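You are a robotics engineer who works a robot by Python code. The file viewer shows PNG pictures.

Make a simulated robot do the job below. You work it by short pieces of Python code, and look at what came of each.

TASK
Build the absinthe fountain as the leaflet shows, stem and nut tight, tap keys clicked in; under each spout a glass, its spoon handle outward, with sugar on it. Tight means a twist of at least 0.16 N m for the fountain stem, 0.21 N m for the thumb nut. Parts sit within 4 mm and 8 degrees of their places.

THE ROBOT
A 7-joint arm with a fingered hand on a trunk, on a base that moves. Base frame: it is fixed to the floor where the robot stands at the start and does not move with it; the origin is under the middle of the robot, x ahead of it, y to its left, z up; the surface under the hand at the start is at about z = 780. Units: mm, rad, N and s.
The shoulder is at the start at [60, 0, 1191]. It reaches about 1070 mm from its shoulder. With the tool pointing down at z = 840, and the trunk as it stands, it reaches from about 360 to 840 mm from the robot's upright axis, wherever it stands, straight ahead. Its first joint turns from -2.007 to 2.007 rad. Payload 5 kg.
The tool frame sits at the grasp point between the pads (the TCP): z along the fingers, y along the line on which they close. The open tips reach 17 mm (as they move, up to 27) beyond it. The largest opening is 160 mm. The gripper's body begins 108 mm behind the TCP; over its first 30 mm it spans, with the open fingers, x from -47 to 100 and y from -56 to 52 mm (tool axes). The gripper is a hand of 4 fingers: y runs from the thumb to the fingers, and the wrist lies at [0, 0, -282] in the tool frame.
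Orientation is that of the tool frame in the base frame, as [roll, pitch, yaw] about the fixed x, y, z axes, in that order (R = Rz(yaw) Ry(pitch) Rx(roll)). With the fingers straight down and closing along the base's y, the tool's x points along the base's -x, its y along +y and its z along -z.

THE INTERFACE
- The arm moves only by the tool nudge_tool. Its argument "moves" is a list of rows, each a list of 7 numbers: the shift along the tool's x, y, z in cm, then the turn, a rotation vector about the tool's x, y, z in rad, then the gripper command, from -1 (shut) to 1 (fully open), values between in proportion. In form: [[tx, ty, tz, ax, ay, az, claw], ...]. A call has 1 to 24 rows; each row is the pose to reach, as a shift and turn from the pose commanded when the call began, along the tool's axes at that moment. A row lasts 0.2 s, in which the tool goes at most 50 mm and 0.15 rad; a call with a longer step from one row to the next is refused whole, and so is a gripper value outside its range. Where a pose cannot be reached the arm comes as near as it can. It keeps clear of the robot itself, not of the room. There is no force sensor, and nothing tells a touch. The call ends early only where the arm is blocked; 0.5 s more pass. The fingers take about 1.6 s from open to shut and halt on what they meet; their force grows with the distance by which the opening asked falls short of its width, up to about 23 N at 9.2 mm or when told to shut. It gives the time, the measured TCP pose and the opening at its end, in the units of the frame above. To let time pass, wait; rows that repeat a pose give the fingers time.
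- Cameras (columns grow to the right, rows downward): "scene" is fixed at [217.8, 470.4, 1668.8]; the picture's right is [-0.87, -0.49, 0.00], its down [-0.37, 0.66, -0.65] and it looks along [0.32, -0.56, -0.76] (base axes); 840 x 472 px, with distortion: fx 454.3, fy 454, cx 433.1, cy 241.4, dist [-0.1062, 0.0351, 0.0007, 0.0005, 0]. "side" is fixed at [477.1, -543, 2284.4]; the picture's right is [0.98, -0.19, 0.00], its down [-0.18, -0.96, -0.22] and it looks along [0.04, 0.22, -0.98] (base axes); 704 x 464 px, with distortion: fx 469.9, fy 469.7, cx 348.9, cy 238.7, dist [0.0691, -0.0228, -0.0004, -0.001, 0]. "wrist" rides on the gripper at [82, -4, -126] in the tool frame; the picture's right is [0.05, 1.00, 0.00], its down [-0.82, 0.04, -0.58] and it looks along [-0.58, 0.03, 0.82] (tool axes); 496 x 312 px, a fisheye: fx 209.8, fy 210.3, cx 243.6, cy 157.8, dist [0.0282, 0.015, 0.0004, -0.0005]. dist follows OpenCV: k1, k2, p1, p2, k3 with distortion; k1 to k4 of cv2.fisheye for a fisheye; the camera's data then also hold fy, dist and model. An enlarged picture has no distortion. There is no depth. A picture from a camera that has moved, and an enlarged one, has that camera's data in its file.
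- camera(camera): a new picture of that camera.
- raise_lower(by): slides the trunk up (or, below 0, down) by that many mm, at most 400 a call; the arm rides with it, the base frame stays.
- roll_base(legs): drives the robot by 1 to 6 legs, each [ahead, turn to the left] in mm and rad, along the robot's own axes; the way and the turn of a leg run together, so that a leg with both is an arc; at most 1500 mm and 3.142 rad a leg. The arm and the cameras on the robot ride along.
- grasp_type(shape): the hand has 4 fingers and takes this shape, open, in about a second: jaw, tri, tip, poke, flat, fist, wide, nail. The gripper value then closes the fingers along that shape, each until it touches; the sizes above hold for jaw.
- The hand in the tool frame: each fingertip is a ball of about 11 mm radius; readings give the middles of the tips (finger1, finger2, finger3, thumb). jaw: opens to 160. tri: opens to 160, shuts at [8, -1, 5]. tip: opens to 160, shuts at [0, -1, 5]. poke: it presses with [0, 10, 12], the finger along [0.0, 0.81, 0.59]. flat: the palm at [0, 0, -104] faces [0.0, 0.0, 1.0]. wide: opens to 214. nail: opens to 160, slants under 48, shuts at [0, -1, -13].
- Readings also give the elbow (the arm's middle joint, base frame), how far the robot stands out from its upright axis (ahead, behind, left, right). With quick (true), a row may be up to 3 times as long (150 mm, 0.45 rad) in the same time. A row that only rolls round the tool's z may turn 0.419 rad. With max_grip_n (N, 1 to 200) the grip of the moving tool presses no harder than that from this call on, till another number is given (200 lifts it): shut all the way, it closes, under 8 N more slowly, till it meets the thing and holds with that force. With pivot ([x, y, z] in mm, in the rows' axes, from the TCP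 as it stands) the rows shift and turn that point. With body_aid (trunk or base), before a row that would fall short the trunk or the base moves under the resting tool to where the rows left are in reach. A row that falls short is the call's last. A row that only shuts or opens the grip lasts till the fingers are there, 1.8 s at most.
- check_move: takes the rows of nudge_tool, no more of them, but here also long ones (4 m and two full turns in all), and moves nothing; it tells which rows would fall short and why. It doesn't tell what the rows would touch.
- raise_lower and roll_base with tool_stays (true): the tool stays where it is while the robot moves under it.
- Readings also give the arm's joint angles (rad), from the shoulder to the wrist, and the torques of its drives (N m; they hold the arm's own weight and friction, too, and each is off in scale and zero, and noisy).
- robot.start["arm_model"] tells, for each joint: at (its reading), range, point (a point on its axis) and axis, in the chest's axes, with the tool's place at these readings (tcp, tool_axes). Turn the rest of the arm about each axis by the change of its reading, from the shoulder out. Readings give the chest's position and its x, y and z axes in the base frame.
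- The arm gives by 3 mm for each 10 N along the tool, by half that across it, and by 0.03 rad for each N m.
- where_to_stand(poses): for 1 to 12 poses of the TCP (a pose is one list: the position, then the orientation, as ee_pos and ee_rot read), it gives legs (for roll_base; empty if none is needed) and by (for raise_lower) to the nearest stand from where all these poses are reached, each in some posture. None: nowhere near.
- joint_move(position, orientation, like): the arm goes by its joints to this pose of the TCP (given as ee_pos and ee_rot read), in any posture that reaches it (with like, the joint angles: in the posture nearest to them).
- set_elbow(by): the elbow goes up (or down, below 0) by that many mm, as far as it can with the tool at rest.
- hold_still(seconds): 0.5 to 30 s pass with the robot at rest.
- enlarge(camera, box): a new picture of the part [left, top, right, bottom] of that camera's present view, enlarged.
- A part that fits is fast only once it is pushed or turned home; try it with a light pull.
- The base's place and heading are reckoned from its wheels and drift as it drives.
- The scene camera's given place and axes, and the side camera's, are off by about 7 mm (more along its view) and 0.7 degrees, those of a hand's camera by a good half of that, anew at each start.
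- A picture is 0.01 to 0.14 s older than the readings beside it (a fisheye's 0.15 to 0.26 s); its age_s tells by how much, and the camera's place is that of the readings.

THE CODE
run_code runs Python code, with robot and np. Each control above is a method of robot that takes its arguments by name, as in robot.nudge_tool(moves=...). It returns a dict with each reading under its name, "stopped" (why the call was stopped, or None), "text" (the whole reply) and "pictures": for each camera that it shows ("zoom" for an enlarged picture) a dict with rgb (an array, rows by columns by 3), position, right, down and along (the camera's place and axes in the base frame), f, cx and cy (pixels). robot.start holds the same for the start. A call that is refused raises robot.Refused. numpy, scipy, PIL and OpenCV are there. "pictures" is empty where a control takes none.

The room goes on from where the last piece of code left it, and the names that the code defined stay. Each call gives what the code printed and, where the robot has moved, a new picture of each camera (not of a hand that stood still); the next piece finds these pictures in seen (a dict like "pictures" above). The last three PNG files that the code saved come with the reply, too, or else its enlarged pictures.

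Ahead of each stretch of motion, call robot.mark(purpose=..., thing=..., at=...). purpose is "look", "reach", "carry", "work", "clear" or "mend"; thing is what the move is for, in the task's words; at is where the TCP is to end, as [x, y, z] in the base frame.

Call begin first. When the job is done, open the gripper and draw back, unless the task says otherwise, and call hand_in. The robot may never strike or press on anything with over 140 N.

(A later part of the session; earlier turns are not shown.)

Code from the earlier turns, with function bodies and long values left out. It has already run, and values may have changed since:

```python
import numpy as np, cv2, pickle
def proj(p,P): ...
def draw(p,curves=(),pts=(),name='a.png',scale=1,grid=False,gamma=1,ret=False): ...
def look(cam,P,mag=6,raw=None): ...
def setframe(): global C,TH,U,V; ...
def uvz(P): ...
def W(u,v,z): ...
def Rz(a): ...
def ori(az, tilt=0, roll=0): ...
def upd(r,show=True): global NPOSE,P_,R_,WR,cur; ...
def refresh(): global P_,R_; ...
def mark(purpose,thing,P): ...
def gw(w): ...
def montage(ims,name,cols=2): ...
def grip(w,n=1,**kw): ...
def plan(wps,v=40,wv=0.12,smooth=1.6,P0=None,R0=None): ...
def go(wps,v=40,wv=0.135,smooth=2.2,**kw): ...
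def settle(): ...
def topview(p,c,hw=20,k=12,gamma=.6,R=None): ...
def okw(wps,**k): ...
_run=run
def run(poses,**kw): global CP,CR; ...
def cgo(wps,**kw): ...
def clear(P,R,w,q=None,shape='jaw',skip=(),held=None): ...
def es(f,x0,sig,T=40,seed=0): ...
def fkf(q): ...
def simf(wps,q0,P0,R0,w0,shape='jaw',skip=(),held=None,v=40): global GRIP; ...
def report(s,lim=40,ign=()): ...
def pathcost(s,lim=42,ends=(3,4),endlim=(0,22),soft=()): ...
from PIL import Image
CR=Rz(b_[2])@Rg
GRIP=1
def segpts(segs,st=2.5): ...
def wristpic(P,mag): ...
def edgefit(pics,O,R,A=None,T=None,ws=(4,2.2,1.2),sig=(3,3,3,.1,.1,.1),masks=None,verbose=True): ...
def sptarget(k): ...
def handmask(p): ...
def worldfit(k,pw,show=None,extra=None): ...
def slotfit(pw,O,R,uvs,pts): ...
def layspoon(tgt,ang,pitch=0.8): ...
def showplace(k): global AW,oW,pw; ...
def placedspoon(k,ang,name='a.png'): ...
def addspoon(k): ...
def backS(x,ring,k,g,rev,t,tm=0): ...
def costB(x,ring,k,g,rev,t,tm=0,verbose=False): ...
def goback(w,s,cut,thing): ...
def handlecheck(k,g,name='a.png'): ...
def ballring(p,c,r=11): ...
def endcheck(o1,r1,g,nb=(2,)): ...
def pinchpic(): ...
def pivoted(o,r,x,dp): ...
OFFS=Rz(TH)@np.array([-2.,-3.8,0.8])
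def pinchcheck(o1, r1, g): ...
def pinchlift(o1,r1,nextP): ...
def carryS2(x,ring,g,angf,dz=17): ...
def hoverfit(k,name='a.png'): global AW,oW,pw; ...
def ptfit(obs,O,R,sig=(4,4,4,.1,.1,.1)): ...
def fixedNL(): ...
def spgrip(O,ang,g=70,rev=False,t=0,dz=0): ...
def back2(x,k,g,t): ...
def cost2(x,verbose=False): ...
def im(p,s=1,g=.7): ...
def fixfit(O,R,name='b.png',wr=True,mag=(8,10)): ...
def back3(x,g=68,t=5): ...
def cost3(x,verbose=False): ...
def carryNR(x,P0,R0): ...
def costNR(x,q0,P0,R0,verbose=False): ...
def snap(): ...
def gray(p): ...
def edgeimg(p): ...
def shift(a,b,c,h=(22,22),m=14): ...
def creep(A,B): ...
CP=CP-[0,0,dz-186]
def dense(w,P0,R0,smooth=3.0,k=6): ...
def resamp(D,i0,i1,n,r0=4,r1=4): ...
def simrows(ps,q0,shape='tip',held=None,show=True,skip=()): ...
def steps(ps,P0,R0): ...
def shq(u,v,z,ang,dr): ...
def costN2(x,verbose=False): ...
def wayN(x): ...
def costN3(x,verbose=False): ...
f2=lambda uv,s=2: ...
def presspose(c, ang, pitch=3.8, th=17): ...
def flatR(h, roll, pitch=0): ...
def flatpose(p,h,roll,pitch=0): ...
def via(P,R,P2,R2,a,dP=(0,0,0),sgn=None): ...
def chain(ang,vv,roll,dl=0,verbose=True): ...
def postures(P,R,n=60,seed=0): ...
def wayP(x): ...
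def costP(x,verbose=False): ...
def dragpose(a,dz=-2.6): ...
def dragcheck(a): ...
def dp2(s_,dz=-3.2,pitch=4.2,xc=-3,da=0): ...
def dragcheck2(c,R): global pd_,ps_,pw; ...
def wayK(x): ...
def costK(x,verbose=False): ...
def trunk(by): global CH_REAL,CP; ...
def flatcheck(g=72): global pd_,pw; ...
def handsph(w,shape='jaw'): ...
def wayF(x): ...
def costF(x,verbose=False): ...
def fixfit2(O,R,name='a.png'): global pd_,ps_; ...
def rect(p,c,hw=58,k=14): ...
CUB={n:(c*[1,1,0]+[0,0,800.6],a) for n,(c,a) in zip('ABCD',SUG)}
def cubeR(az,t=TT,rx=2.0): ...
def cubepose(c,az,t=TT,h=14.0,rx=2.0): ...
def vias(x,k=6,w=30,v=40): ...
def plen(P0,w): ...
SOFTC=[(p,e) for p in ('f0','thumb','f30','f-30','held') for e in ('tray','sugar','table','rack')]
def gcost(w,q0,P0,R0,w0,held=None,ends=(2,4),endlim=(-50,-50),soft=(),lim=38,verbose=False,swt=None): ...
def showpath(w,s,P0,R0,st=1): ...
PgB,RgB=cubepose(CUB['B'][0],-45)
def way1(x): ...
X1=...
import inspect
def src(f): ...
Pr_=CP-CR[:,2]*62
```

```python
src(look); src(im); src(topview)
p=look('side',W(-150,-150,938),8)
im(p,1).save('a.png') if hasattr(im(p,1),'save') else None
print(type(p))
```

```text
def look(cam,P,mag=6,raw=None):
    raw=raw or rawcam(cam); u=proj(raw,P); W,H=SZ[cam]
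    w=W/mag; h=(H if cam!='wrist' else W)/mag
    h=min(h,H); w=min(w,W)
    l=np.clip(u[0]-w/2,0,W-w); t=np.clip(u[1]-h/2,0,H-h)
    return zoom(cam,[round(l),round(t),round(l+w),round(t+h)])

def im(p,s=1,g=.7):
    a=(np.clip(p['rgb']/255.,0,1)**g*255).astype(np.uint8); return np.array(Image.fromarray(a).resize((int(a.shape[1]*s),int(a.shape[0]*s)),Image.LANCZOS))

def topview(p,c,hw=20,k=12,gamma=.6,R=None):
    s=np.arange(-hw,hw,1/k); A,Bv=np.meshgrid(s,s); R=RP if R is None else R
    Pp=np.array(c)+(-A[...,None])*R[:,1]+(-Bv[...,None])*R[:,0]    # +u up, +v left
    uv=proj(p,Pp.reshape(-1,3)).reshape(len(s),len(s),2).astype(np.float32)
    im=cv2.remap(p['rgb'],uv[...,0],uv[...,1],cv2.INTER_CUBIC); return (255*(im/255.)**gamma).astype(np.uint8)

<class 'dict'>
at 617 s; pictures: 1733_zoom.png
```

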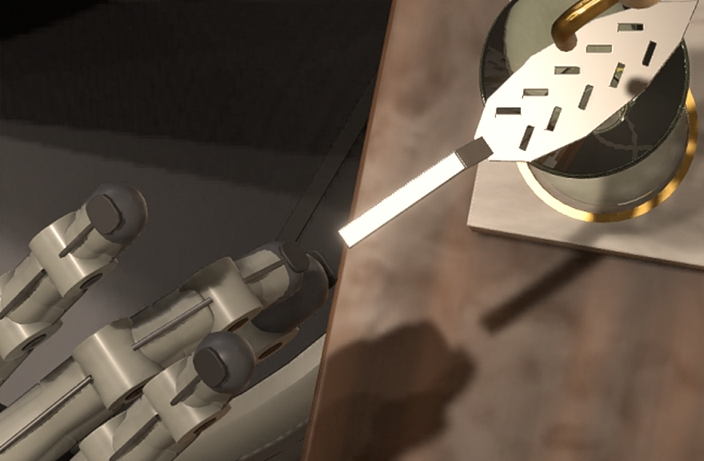

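```python
mark('reach','sugar cube',PgB)
trunk(89)
q0=np.array(cur['joint angles'])
w=way1(X1)
c,s=gcost(w,q0,CP,CR,30,soft=SOFTC,verbose=True)
print(c); showpath(w,s,CP,CR)
print(okw(w))
```

```text
t 618.1 stop None uvz [-172.8 -171.7 1026.1] ori z=[0.706 0.707 0.048] ydir=-116.4 yz=0.999 w 30.6 
  q [1.131, 1.389, 0.0, 1.876, -1.662, -1.869, 0.515] tau [-1.76, -23.24, -0.35, 0.63, -0.32, -1.6, -0.06]
chest [97.0, -83.5, 1376.8] 1376.7 [-986.0, 4.0] err [ 1.3  0.8 -1.9]
rows 42 err 0.4 marg 0.22 q [-1.28  1.28 -0.01  1.54 -0.98  0.56  0.78] sw -1 dqmax 0.18 [(39, 21, 'cam/stem'), (40, 41, 'f-30/leaflet'), (42, 18, 'f-30/wall')]
64.54955317502281
0 [-172. -174. 1030.] min 51 thumb spoonNR [ 1.13  1.37 -0.01  1.9  -1.66 -1.85  0.5 ]
1 [-162. -182. 1040.] min 63 thumb spoonNR [ 1.08  1.27 -0.02  1.96 -1.65 -1.78  0.43]
2 [-149. -192. 1054.] min 65 cam chest [ 1.03  1.15 -0.05  2.03 -1.63 -1.68  0.35]
3 [-135. -203. 1068.] min 66 cam chest [ 0.97  1.03 -0.07  2.1  -1.61 -1.59  0.29]
4 [-121. -213. 1082.] min 75 cam chest [ 0.91  0.91 -0.09  2.16 -1.59 -1.49  0.24]
5 [-108. -223. 1096.] min 88 cam chest [ 0.84  0.79 -0.11  2.22 -1.58 -1.38  0.19]
6 [ -94. -234. 1110.] min 102 cam chest [ 0.77  0.68 -0.13  2.26 -1.57 -1.27  0.15]
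7 [ -81. -244. 1124.] min 96 f30 stem [ 0.69  0.57 -0.15  2.3  -1.58 -1.14  0.12]
8 [ -67. -255. 1138.] min 91 f30 stem [ 0.61  0.48 -0.17  2.33 -1.59 -1.    0.1 ]
9 [ -53. -265. 1152.] min 89 f30 stem [ 0.52  0.39 -0.18  2.34 -1.62 -0.85  0.09]
10 [ -31. -266. 1163.] min 82 f30 stem [ 0.44  0.33 -0.17  2.35 -1.63 -0.71  0.07]
11 [   5. -255. 1169.] min 67 f30 stem [ 0.36  0.32 -0.13  2.34 -1.59 -0.59  0.02]
12 [  42. -242. 1175.] min 60 f30 stem [ 0.29  0.32 -0.08  2.31 -1.54 -0.47 -0.03]
13 [  79. -230. 1181.] min 64 f30 stem [ 0.22  0.33 -0.04  2.27 -1.5  -0.36 -0.1 ]
14 [ 116. -217. 1187.] min 78 f30 stem [ 0.15  0.35 -0.01  2.22 -1.45 -0.25 -0.17]
15 [ 152. -205. 1193.] min 95 f30 stem [ 0.08  0.38  0.    2.16 -1.38 -0.15 -0.27]
16 [ 189. -192. 1199.] min 84 f-30 wall [-0.04  0.42 -0.04  2.09 -1.27 -0.07 -0.4 ]
17 [ 223. -177. 1205.] min 53 f-30 wall [-0.18  0.46 -0.12  2.02 -1.2  -0.01 -0.46]
18 [ 231. -147. 1207.] min 42 f-30 wall [-0.24  0.45 -0.11  2.   -1.18  0.06 -0.45]
19 [ 226. -108. 1209.] min 42 f-30 wall [-0.28  0.43 -0.07  2.02 -1.14  0.13 -0.42]
20 [ 220.  -69. 1210.] min 42 cam stem [-0.33  0.41 -0.03  2.04 -1.1   0.2  -0.38]
21 [ 214.  -30. 1212.] min 39 cam stem [-0.37  0.4  -0.    2.04 -1.07  0.27 -0.34]
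22 [ 209.    9. 1213.] min 43 f-30 wall [-0.42  0.39  0.03  2.03 -1.03  0.33 -0.29]
23 [ 203.   48. 1214.] min 44 f-30 wall [-0.48  0.39  0.05  2.02 -1.    0.39 -0.24]
24 [ 197.   86. 1215.] min 45 f-30 wall [-0.53  0.4   0.08  2.   -0.97  0.45 -0.18]
25 [ 190.  119. 1205.] min 51 f-30 wall [-0.58  0.42  0.09  1.98 -0.96  0.49 -0.13]
26 [ 179.  143. 1176.] min 63 f-30 wall [-0.63  0.47  0.09  1.98 -0.99  0.49 -0.1 ]
27 [ 169.  166. 1146.] min 77 f-30 wall [-0.67  0.54  0.09  1.96 -1.02  0.49 -0.07]
28 [ 158.  189. 1116.] min 91 f-30 wall [-0.71  0.6   0.09  1.94 -1.04  0.49 -0.05]
29 [ 148.  212. 1086.] min 71 f-30 leaflet [-0.75  0.67  0.1   1.91 -1.05  0.5  -0.05]
30 [ 137.  234. 1055.] min 64 f-30 leaflet [-0.78  0.74  0.11  1.87 -1.06  0.52 -0.05]
31 [ 126.  257. 1025.] min 59 f-30 leaflet [-0.82  0.81  0.12  1.83 -1.06  0.53 -0.06]
32 [108. 277. 997.] min 56 f-30 leaflet [-0.89  0.87  0.1   1.81 -1.07  0.53  0.05]
33 [ 86. 296. 970.] min 55 f-30 leaflet [-0.98  0.93  0.05  1.79 -1.07  0.52  0.22]
34 [ 64. 315. 944.] min 54 f-30 leaflet [-1.07  0.99  0.02  1.77 -1.06  0.52  0.38]
35 [ 42. 334. 917.] min 54 f-30 leaflet [-1.14  1.05  0.    1.73 -1.04  0.53  0.52]
36 [ 20. 353. 891.] min 53 f0 sugar [-1.21  1.12 -0.    1.68 -1.01  0.55  0.64]
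37 [ -0. 370. 866.] min 28 thumb sugar [-1.26  1.18 -0.01  1.62 -0.99  0.57  0.73]
38 [ -6. 375. 850.] min 11 thumb sugar [-1.28  1.22 -0.01  1.59 -0.98  0.58  0.76]
39 [ -6. 375. 838.] min -0 thumb sugar [-1.28  1.25 -0.01  1.56 -0.98  0.57  0.77]
40 [ -6. 375. 829.] min -9 thumb sugar [-1.28  1.27 -0.01  1.55 -0.98  0.56  0.78]
41 [ -6. 375. 827.] min -11 thumb sugar [-1.28  1.28 -0.01  1.54 -0.98  0.56  0.78]
(True, 'every row is in reach')
at 618 s; pictures: scene, wrist, side
```

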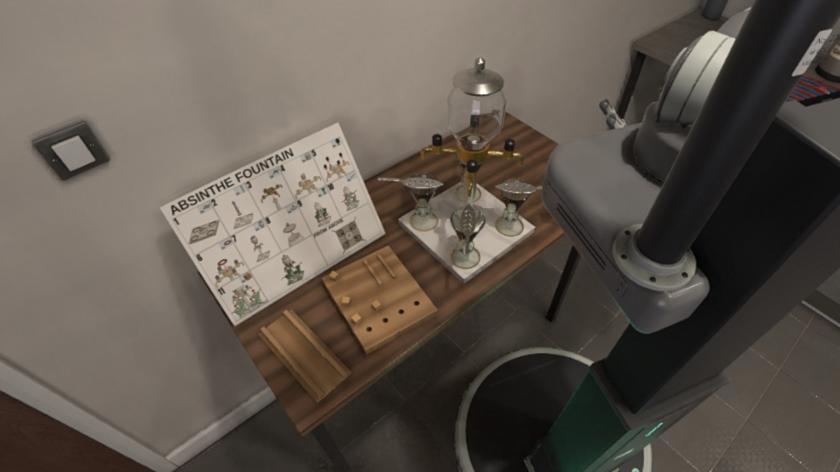

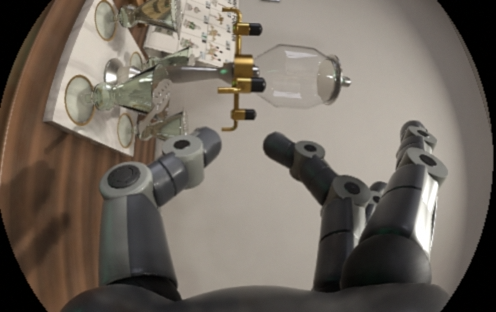

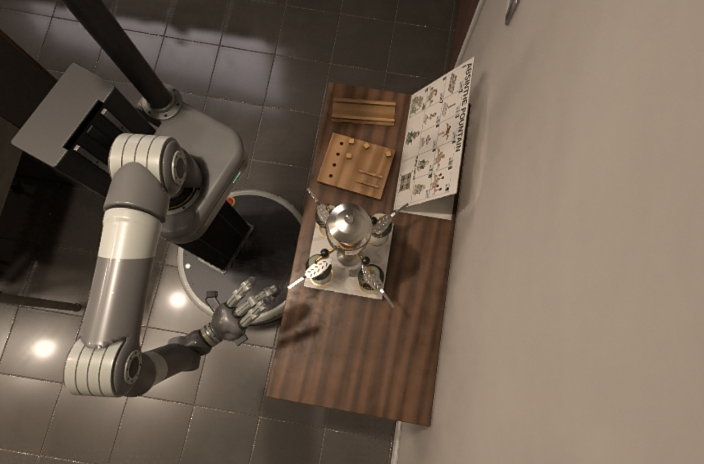

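```python
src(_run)
psB=plan(w,40,.135,2.2,CP,CR); qsB=s['qs'].copy()
print(steps(psB,CP,CR))
r=run(psB[:18])
print('pred',qsB[18].round(2))
q0=np.array(cur['joint angles'])
qq=simrows(psB[18:],q0)
```

```text
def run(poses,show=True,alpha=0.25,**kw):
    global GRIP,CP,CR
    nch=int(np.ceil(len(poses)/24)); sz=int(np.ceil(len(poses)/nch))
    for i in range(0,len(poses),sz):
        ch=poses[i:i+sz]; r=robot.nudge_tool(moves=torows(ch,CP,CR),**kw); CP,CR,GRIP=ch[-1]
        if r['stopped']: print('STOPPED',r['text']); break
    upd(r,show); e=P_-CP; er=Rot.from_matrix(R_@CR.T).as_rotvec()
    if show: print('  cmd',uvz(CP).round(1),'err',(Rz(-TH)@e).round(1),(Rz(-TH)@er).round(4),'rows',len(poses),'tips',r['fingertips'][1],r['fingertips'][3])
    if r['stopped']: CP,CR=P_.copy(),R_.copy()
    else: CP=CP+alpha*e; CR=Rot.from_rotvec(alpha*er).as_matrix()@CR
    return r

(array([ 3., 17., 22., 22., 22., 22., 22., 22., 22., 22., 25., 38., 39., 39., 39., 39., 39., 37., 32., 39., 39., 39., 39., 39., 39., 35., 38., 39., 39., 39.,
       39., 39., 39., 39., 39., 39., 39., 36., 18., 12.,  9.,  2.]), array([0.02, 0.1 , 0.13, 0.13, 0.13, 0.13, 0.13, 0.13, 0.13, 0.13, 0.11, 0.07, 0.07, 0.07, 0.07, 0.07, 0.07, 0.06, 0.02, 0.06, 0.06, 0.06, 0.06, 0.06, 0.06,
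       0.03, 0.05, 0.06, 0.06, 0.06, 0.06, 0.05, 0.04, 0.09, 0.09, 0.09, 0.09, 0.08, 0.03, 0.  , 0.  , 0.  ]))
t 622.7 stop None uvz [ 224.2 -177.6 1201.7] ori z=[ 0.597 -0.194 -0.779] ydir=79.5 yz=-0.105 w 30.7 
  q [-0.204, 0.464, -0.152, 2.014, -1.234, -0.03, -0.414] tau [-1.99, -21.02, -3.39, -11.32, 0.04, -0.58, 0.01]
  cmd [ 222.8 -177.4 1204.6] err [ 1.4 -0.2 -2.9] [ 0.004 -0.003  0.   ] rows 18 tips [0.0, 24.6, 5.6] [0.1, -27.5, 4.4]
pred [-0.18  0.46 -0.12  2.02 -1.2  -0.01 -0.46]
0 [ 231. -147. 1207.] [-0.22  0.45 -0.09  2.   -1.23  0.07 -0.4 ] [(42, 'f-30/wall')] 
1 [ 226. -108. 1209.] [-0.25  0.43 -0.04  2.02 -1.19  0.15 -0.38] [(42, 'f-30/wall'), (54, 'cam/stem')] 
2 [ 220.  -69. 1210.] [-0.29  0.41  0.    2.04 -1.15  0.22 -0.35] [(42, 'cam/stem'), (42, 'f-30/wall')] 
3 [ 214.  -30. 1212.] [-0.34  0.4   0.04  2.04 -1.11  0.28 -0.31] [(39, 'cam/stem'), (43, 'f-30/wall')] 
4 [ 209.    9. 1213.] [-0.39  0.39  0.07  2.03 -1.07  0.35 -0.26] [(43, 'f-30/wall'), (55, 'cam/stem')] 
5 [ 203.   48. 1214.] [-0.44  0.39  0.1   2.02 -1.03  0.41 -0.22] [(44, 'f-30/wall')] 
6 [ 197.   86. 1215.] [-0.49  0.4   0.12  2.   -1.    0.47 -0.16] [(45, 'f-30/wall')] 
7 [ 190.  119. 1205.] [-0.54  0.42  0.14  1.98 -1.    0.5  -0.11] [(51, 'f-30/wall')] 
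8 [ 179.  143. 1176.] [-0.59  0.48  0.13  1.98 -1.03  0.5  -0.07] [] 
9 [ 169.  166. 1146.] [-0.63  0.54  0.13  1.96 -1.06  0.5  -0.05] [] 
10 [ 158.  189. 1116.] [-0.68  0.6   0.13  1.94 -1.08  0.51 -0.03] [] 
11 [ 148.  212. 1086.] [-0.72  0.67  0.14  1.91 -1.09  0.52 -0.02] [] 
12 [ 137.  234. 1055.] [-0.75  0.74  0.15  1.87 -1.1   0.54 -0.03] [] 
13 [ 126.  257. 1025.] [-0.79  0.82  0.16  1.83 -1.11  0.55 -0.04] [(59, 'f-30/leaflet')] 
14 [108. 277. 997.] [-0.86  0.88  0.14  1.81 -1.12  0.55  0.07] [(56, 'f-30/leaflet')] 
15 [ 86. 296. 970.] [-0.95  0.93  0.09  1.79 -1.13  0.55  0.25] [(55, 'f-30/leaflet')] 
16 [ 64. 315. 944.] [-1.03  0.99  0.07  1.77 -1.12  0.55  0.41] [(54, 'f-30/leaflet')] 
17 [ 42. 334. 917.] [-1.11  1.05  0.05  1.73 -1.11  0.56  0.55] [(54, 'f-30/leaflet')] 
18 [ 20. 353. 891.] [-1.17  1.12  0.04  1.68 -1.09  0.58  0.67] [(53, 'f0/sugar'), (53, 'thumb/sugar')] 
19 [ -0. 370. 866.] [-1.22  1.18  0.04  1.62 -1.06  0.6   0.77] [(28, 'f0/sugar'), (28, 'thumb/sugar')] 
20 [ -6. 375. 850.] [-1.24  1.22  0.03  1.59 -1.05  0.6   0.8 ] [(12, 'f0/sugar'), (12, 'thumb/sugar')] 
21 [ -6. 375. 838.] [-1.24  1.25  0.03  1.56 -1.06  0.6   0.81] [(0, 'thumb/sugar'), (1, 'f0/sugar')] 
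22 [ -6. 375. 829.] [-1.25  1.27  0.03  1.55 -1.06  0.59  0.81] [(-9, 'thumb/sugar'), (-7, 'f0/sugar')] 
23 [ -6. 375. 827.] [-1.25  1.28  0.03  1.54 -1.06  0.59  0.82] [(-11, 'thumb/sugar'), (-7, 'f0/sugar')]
at 623 s; pictures: scene, wrist, side
```

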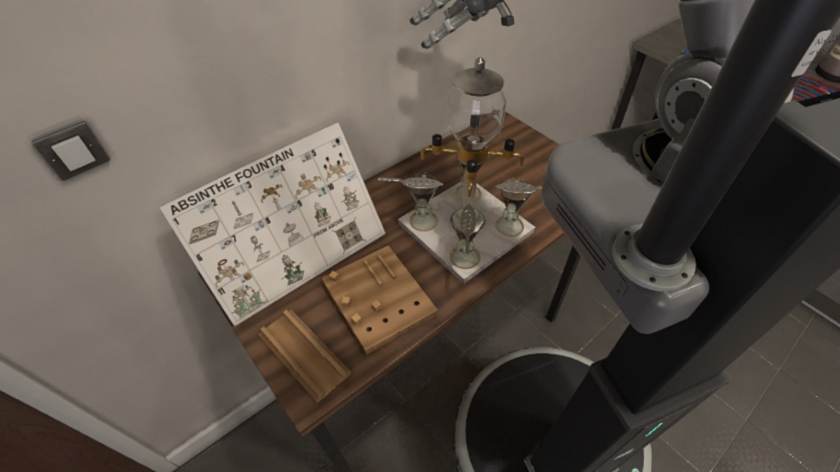

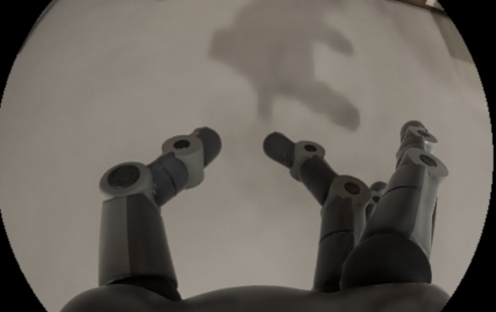

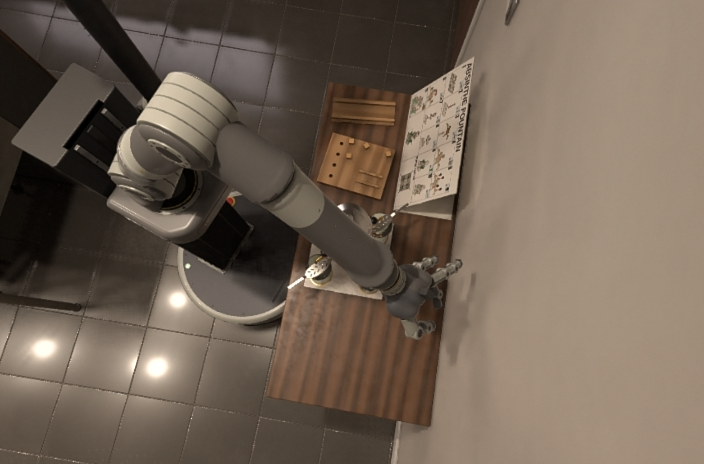

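```python
w2=vias(X1)[1:]+[(PgB+[0,0,42],RgB,30),(PgB+[0,0,20],RgB,30,14)]
c,s=gcost(w2,q0,CP,CR,30,soft=SOFTC,verbose=True); print(s['n'])
ps=plan(w2,40,.135,2.2,CP,CR)
print(len(ps), steps(ps,CP,CR))
print(okw(w2))
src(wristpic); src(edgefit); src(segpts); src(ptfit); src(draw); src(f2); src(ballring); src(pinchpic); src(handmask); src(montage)
```

```text
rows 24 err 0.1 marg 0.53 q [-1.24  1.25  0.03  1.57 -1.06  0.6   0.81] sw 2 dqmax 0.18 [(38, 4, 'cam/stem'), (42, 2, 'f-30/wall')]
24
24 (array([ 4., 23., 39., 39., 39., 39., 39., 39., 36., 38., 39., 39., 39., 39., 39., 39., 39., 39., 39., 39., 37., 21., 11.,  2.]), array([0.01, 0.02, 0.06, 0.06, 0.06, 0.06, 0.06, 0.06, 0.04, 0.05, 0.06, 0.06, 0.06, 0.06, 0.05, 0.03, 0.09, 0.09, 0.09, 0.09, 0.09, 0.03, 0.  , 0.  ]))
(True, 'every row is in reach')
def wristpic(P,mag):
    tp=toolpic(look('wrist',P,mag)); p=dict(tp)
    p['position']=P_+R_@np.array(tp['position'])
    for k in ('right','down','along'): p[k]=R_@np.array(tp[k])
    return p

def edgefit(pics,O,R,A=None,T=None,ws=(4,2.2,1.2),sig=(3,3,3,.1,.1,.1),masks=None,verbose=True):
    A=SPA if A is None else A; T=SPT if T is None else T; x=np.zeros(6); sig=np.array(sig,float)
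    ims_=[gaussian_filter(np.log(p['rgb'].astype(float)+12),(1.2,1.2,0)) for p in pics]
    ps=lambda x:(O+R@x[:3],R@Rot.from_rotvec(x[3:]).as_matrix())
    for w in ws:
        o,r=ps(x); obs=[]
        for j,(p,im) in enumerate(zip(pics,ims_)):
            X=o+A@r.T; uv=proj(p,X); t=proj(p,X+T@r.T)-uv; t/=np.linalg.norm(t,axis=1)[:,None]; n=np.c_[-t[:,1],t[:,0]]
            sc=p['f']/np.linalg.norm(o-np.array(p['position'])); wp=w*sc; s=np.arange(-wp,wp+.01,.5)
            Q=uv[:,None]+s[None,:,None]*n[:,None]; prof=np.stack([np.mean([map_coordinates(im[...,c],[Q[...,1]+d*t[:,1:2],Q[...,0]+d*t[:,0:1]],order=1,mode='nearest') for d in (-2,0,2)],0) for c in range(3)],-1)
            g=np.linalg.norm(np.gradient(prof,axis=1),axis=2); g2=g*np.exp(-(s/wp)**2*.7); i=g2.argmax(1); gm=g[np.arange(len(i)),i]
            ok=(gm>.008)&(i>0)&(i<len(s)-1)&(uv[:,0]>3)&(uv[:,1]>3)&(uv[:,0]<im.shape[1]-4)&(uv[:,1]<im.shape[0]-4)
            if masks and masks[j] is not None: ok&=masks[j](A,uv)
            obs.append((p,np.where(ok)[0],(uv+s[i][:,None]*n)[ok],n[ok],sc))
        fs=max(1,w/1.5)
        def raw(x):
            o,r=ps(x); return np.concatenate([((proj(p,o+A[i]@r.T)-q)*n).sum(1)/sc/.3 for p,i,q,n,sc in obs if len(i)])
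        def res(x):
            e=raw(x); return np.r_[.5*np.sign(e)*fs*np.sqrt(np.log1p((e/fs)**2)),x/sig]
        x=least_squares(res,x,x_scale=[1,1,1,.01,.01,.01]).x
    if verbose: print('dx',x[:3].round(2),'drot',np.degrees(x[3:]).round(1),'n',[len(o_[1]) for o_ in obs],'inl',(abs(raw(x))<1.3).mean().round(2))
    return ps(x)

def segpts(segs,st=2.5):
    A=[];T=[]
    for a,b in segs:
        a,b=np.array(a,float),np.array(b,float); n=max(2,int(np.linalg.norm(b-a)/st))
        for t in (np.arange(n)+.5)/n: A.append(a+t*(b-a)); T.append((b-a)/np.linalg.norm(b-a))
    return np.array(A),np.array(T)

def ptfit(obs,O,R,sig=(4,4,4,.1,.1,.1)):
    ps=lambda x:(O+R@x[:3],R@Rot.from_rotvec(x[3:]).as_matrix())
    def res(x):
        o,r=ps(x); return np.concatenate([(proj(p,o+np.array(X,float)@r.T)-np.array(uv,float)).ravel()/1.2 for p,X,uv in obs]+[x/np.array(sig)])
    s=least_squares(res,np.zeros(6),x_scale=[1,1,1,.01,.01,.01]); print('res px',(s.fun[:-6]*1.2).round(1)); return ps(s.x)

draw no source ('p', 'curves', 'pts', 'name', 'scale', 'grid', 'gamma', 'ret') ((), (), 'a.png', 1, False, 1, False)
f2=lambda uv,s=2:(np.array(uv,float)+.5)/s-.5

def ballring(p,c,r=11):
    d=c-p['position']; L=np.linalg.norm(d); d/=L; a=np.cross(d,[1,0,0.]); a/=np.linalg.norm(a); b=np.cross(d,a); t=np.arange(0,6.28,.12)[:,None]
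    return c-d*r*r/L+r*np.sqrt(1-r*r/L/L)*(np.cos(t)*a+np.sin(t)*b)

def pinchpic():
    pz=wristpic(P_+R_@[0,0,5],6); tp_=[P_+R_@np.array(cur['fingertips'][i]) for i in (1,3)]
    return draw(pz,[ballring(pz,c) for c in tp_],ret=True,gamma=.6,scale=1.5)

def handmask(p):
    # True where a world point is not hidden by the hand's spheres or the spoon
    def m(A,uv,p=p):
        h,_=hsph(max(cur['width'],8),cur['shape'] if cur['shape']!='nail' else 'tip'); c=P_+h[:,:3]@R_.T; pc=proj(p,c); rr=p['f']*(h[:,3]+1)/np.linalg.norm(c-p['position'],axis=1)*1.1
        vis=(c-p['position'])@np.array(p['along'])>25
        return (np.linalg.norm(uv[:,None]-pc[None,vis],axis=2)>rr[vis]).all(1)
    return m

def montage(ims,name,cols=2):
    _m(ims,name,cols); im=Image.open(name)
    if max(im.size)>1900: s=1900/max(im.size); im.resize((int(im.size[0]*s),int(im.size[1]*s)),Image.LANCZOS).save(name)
at 623 s; pictures: scene, wrist, side
```

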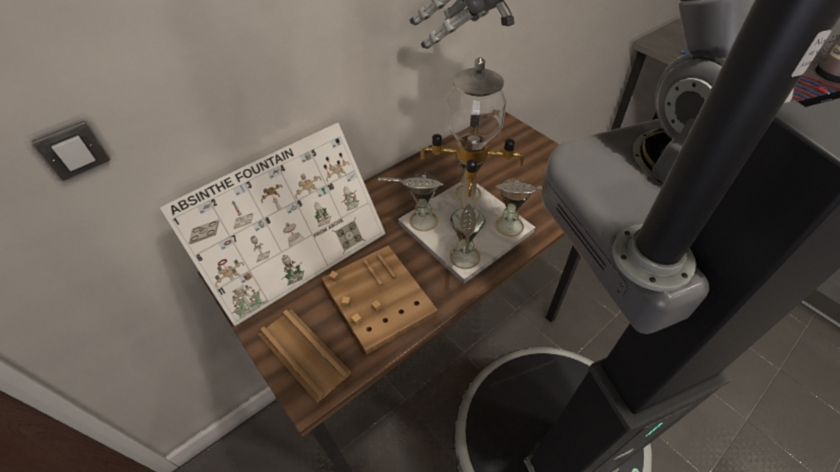

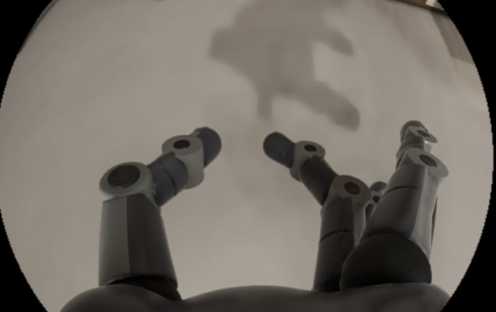

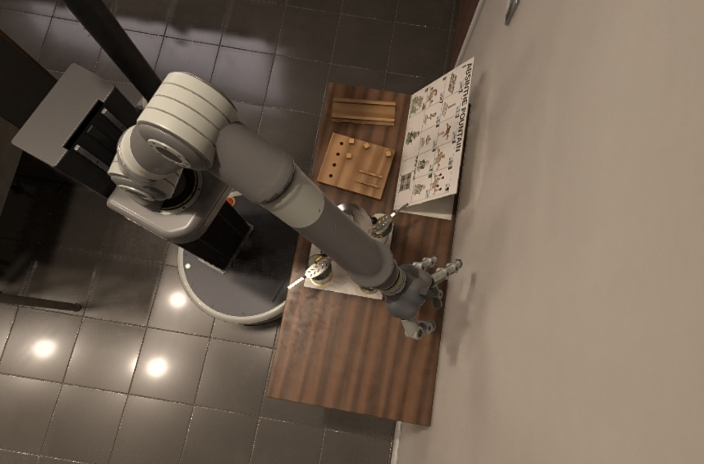

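```python
r=run(ps); settle()
def cubesegs(a=8.,h=16.):
    top=[(-a,-a,h),(a,-a,h),(a,a,h),(-a,a,h)]; bot=[(x,y,0) for x,y,_ in top]
    return [(top[i],top[(i+1)%4]) for i in range(4)]+[(bot[i],bot[(i+1)%4]) for i in range(4)]+[(top[i],bot[i]) for i in range(4)]
def cubecurves(O,R): return [np.array([O+R@np.array(a,float)+t*(R@(np.array(b,float)-a)) for t in np.linspace(0,1,6)]) for a,b in cubesegs()]
print(CUB)
cB,yB=CUB['B']; RcB=Rz(TH+np.radians(yB))
pz=wristpic(cB+[0,0,8],4)
tp_=[P_+R_@np.array(cur['fingertips'][i]) for i in (1,3)]
a=draw(pz,cubecurves(cB,RcB)+[ballring(pz,c) for c in tp_],ret=True,gamma=.7,scale=2)
montage([a,im(pz,2)],'a.png')
```

```text
t 628.4 stop None uvz [ -5.  374.5 840.4] ori z=[ 0.277 -0.23  -0.933] ydir=45.9 yz=0.029 w 30.7 
  q [-1.239, 1.248, 0.035, 1.566, -1.056, 0.604, 0.796] tau [-2.15, -29.06, -2.15, -6.89, -0.5, 0.21, 0.0]
  cmd [ -6.3 374.8 839.3] err [ 1.3 -0.3  1.1] [-0.003  0.002  0.003] rows 24 tips [0.0, 24.6, 5.6] [0.1, -27.5, 4.4]
{'A': (array([713.469,  41.884, 800.6  ]), np.float64(20.119534352636443)), 'B': (array([647.837,  84.226, 800.6  ]), np.float64(44.98000413040154)), 'C': (array([583.303,  59.981, 800.6  ]), np.float64(3.324774181784062)), 'D': (array([601.647, 110.429, 800.6  ]), np.float64(2.8878004574349774))}
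at 629 s; pictures: scene, wrist, side, a.png
```

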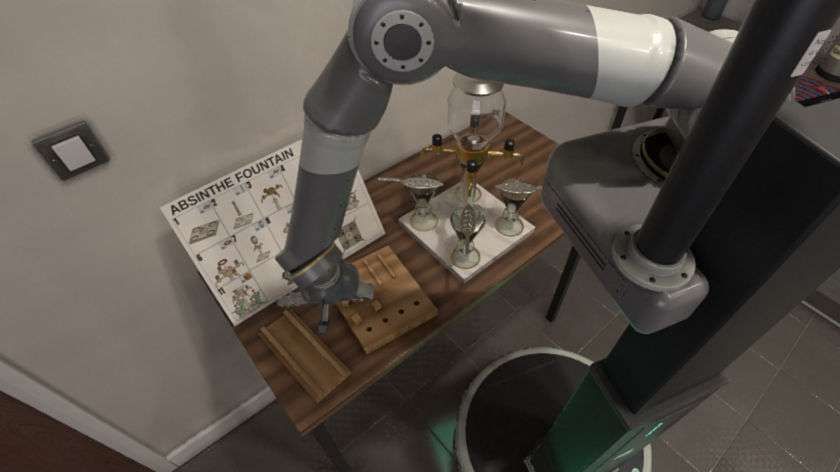

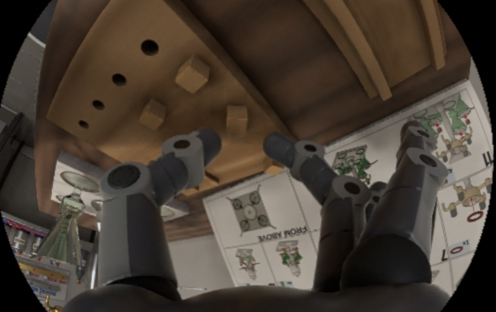

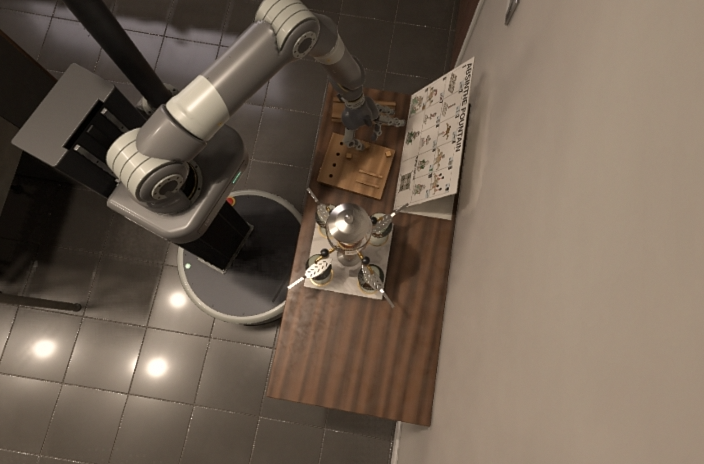

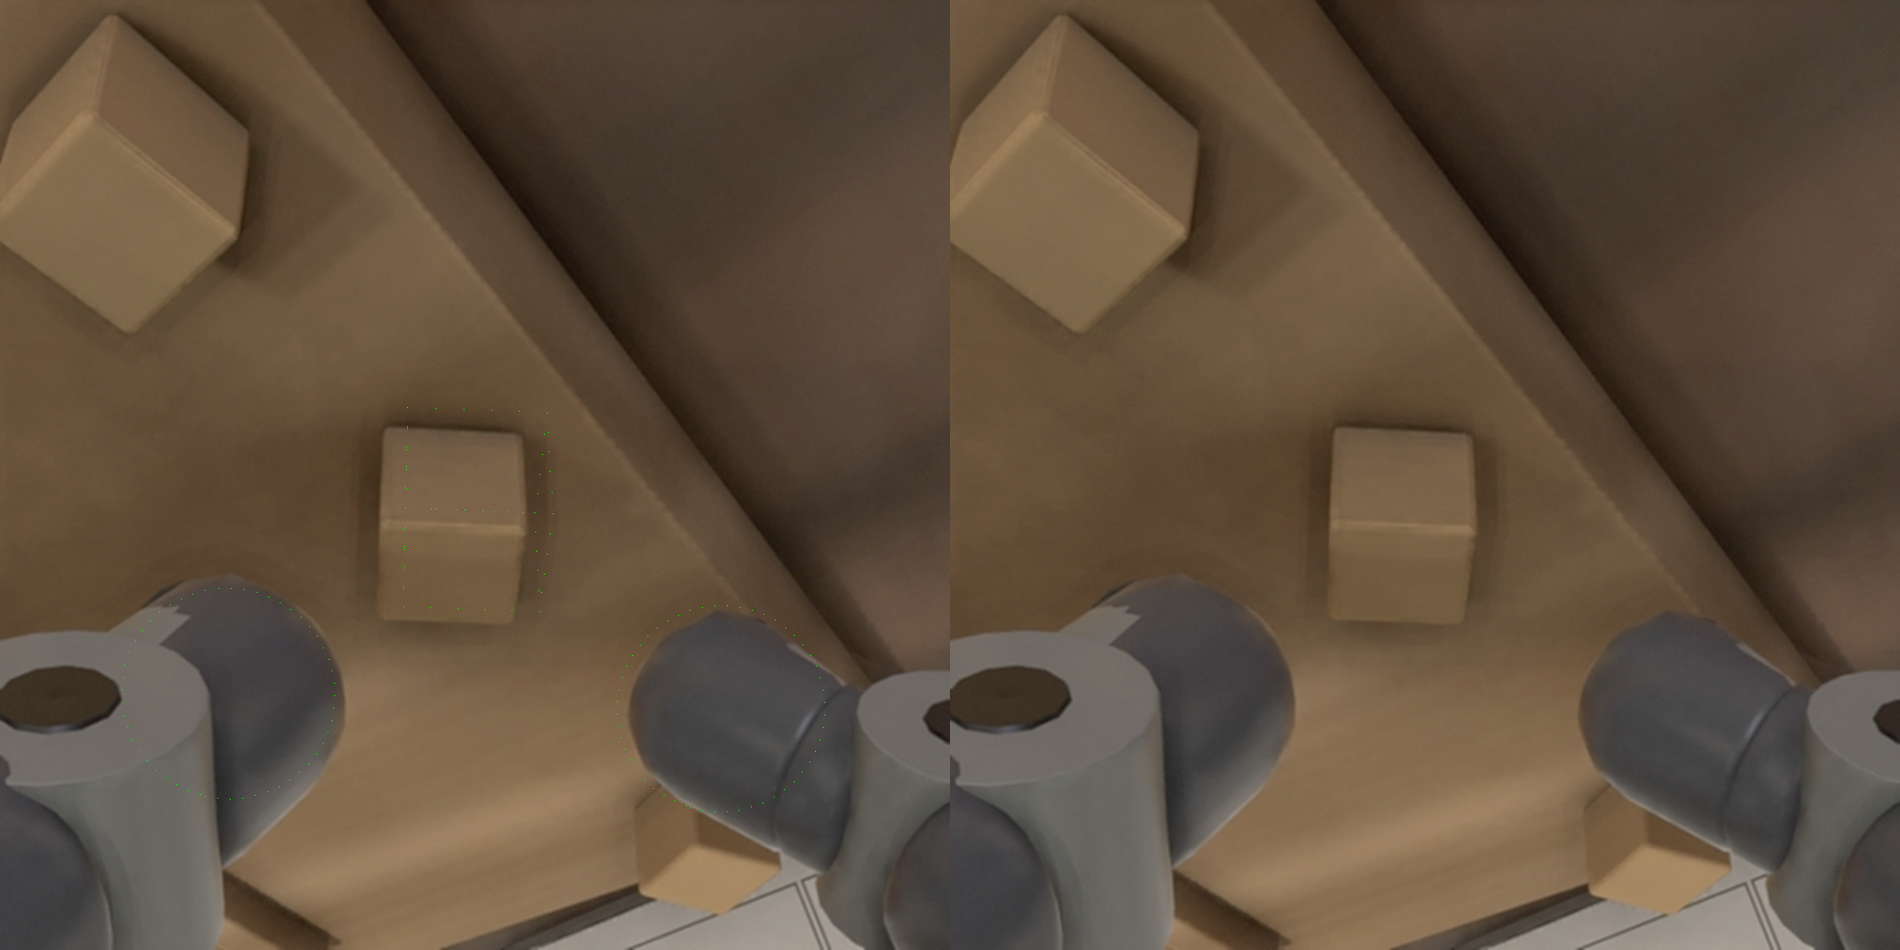

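```python
def cubevis(O,R,pos,a=8.,h=16.,inset=1.5):
    # edges that belong to a face turned to the camera
    c=R.T@(np.array(pos)-O)-[0,0,h/2]; hs=np.array([a,a,h/2]); segs=[]
    for ax in range(3):
        o=[i for i in range(3) if i!=ax]
        for s0 in (-1,1):
            for s1 in (-1,1):
                f0=s0*c[o[0]]>hs[o[0]]+8; f1=s1*c[o[1]]>hs[o[1]]+8
                g0=s0*c[o[0]]>hs[o[0]]; g1=s1*c[o[1]]>hs[o[1]]
                if f0 or f1:
                    A=np.zeros(3); k=.25 if (g0 and g1) else .15
                    A[o[0]]=s0*(hs[o[0]]-k); A[o[1]]=s1*(hs[o[1]]-k); B=A.copy(); A[ax]=-hs[ax]+inset; B[ax]=hs[ax]-inset
                    segs.append((A+[0,0,h/2],B+[0,0,h/2]))
    return segs
def cubefit(pz,O,R,sig=(3,3,.7,.01,.01,.1),ws=(4,2.2,1.2,.8),mask=True,name='a.png',pics2=()):
    A,T=segpts(cubevis(O,R,pz['position']),1.2)
    o,r=edgefit([pz],O,R,A,T,ws=ws,sig=sig,masks=[tipmask(pz)] if mask else None)
    tp_=[P_+R_@np.array(cur['fingertips'][i]) for i in (1,3)]
    a=draw(pz,[o+A@r.T]+[ballring(pz,c) for c in tp_],ret=True,gamma=.7,scale=2)
    Image.fromarray(np.array(a)).save(name)
    print('cube bottom',uvz(o).round(1),'yaw %.1f'%np.degrees(np.arctan2(r[1,0],r[0,0])-TH),'tilt',np.degrees(Rz(-TH)@r[:,2])[:2].round(1),'centre in tool',(R_.T@(o+8*r[:,2]-P_)).round(1))
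    return o,r
def tipmask(p):
    def m(A,uv):
        c=np.array([P_+R_@np.array(cur['fingertips'][i]) for i in (1,3)]); pc=proj(p,c); rr=p['f']*np.array([11.5,13.])/np.linalg.norm(c-p['position'],axis=1)
        return (np.linalg.norm(uv[:,None]-pc[None],axis=2)>rr).all(1)
    return m
oB,rB=cubefit(pz,cB+Rz(TH)@np.array([-1.5,-3,.8]),RcB)
print(OFFS, uvz(cB))
for nm in 'DCA':
    c_,y_=CUB[nm]; p_=wristpic(c_+[0,0,8],6)
    cubefit(p_,c_+Rz(TH)@np.array([-1.5,-3,.8]),Rz(TH+np.radians(y_)),name='c%s.png'%nm); print(nm,uvz(c_))
montage([np.array(Image.open(f).convert('RGB')) for f in ('a.png','cD.png','cC.png','cA.png')],'m.png')
```

```text
dx [ 0.34 -0.83  0.08] drot [-0.1 -0.  -0.4] n [70] inl 0.93
cube bottom [ -6.3 369.6 801.5] yaw 44.5 tilt [-0.1  0. ] centre in tool [ 8.7 -5.2 29.5]
[-3.204 -2.859  0.8  ] [ -5.645 372.913 800.6  ]
dx [ 0.71 -0.59  0.02] drot [-0.4 -0.2 -2.4] n [90] inl 0.87
cube bottom [-58.8 377.7 801.4] yaw 0.5 tilt [-0.3  0.4] centre in tool [ 48.9 -35.9  13.2]
D [-58.086 381.281 800.6  ]
dx [ 0.35 -0.4   0.27] drot [-0.2 -0.2 -1.3] n [89] inl 0.88
cube bottom [-58.7 324.2 801.7] yaw 2.1 tilt [-0.2  0.2] centre in tool [ 13.5 -74.2  25.4]
C [-57.602 327.603 800.6  ]
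dx [ 1.16 -0.69  0.4 ] drot [-0.2 -0.2  0.5] n [64] inl 0.95
cube bottom [ 70.5 353.  801.8] yaw 20.7 tilt [-0.3  0.1] centre in tool [-53.1  36.5  54.2]
A [ 70.66  356.237 800.6  ]
at 629 s; pictures: cC.png, cA.png, m.png
```

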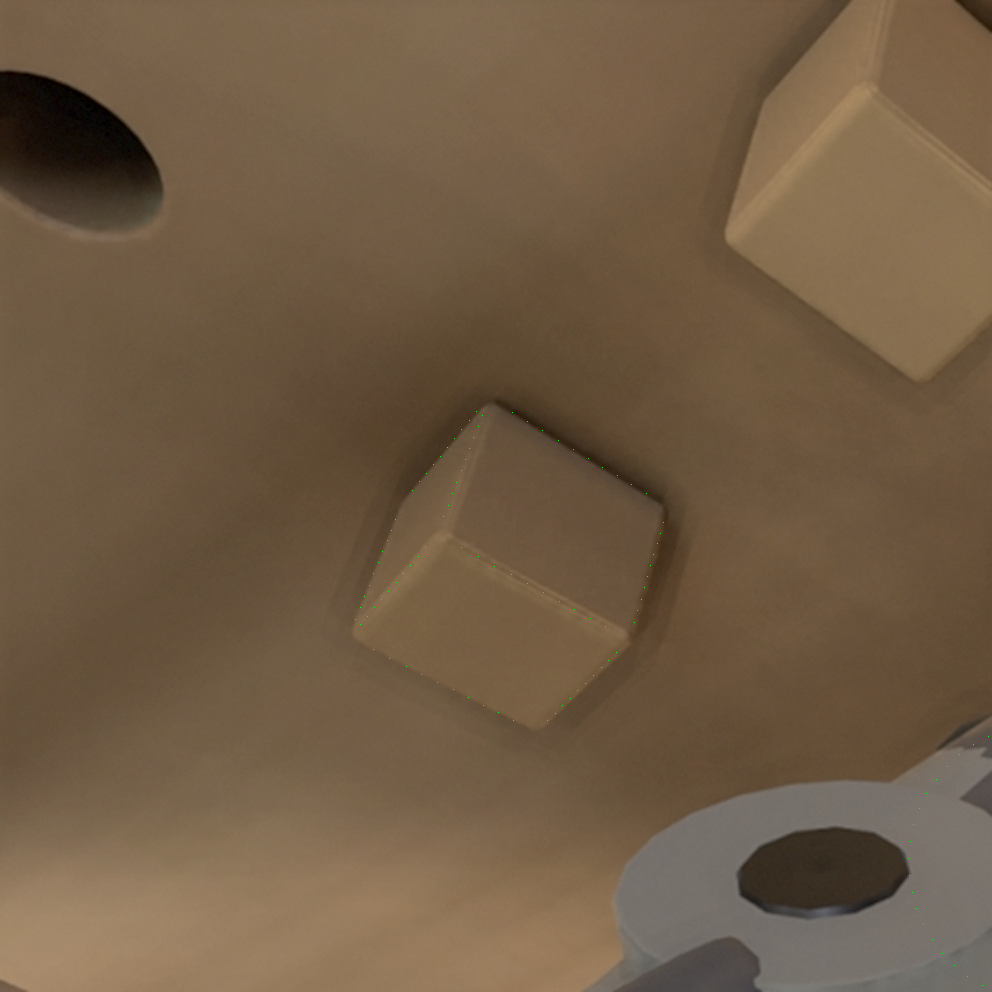

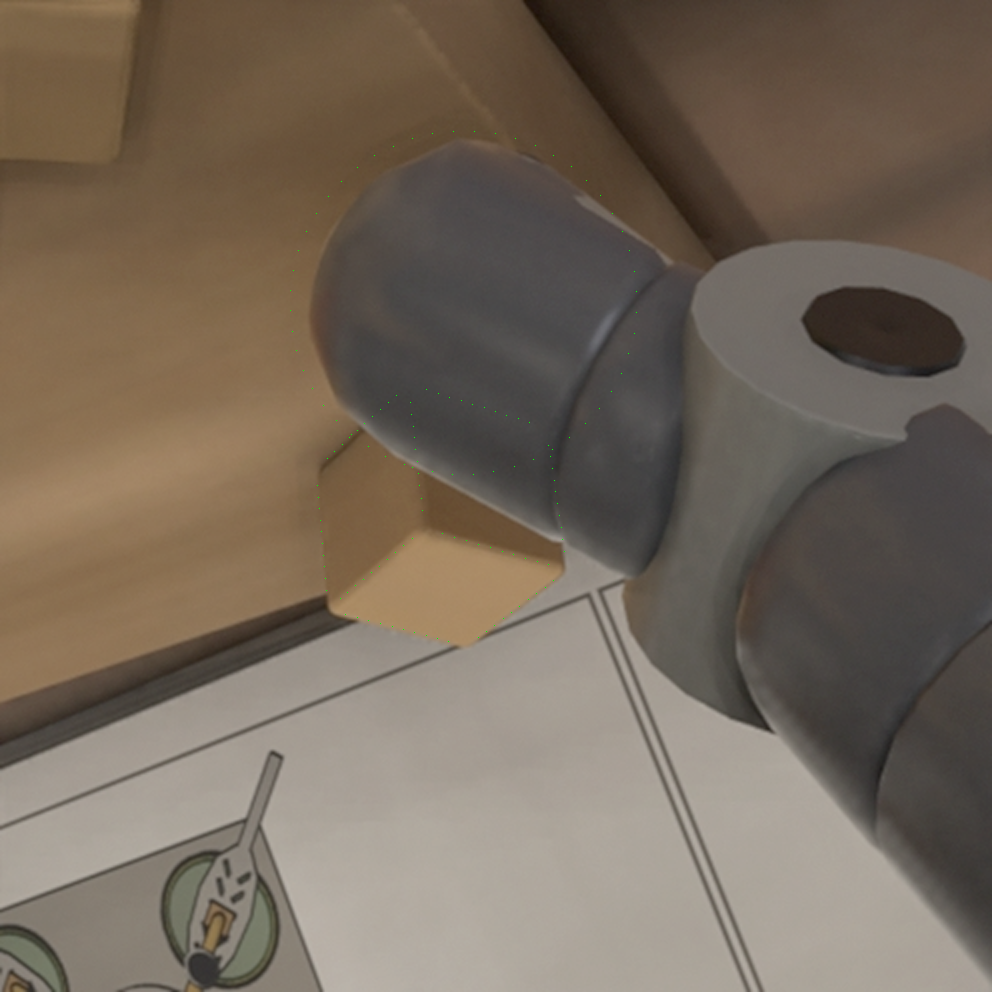

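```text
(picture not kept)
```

```python
CUBW={'B':(oB,44.5),'D':(W(-58.8,377.7,801.4),0.8),'C':(W(-58.7,324.2,801.6),2.3),'A':(W(70.3,353.0,801.6),20.5)}
Pg,Rg=cubepose(oB,-45.5,h=13.6)
print(uvz(Pg))
Pg=Pg-Rg[:,1]*(-0.3)*0
r=cgo([(Pg+[0,0,11],Rg,28,10),(Pg,Rg,25,7)],smooth=1.6); settle()
print(uvz(P_),cur['fingertips'])
pz=wristpic(oB+[0,0,8],6)
o,r_=cubefit(pz,oB,rB)
for i in (1,3): 
    t=P_+R_@np.array(cur['fingertips'][i]); print('tip in cube frame',(r_.T@(t-o)).round(1))
```

```text
[ -6.99  371.428 819.779]
t 630.4 stop None uvz [ -6.3 371.8 823.4] ori z=[ 0.275 -0.233 -0.933] ydir=45.2 yz=0.030 w 24.5 
  q [-1.244, 1.288, 0.028, 1.538, -1.054, 0.592, 0.817] tau [-1.33, -24.24, -0.48, -6.0, -0.18, -0.57, 0.04]
  cmd [ -7.  371.4 819.8] err [0.6 0.4 3.6] [-0.002  0.001 -0.   ] rows 5 tips [-0.6, 23.1, 7.2] [-0.1, -26.0, 3.8]
[ -6.441 371.754 823.4  ] [[30.0, 119.7, -10.0], [-0.6, 23.1, 7.2], [-29.9, 122.9, -13.4], [-0.1, -26.0, 3.8]]
dx [ 0.41 -0.63  0.27] drot [-0.3 -0.   0.7] n [68] inl 0.9
cube bottom [ -5.6 369.4 801.8] yaw 45.2 tilt [-0.3  0.2] centre in tool [ 2.8 -1.4 13.5]
tip in cube frame [24.4 -1.  15.7]
tip in cube frame [-24.8   0.7  17.5]
at 631 s; pictures: scene, wrist, side, a.png
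```

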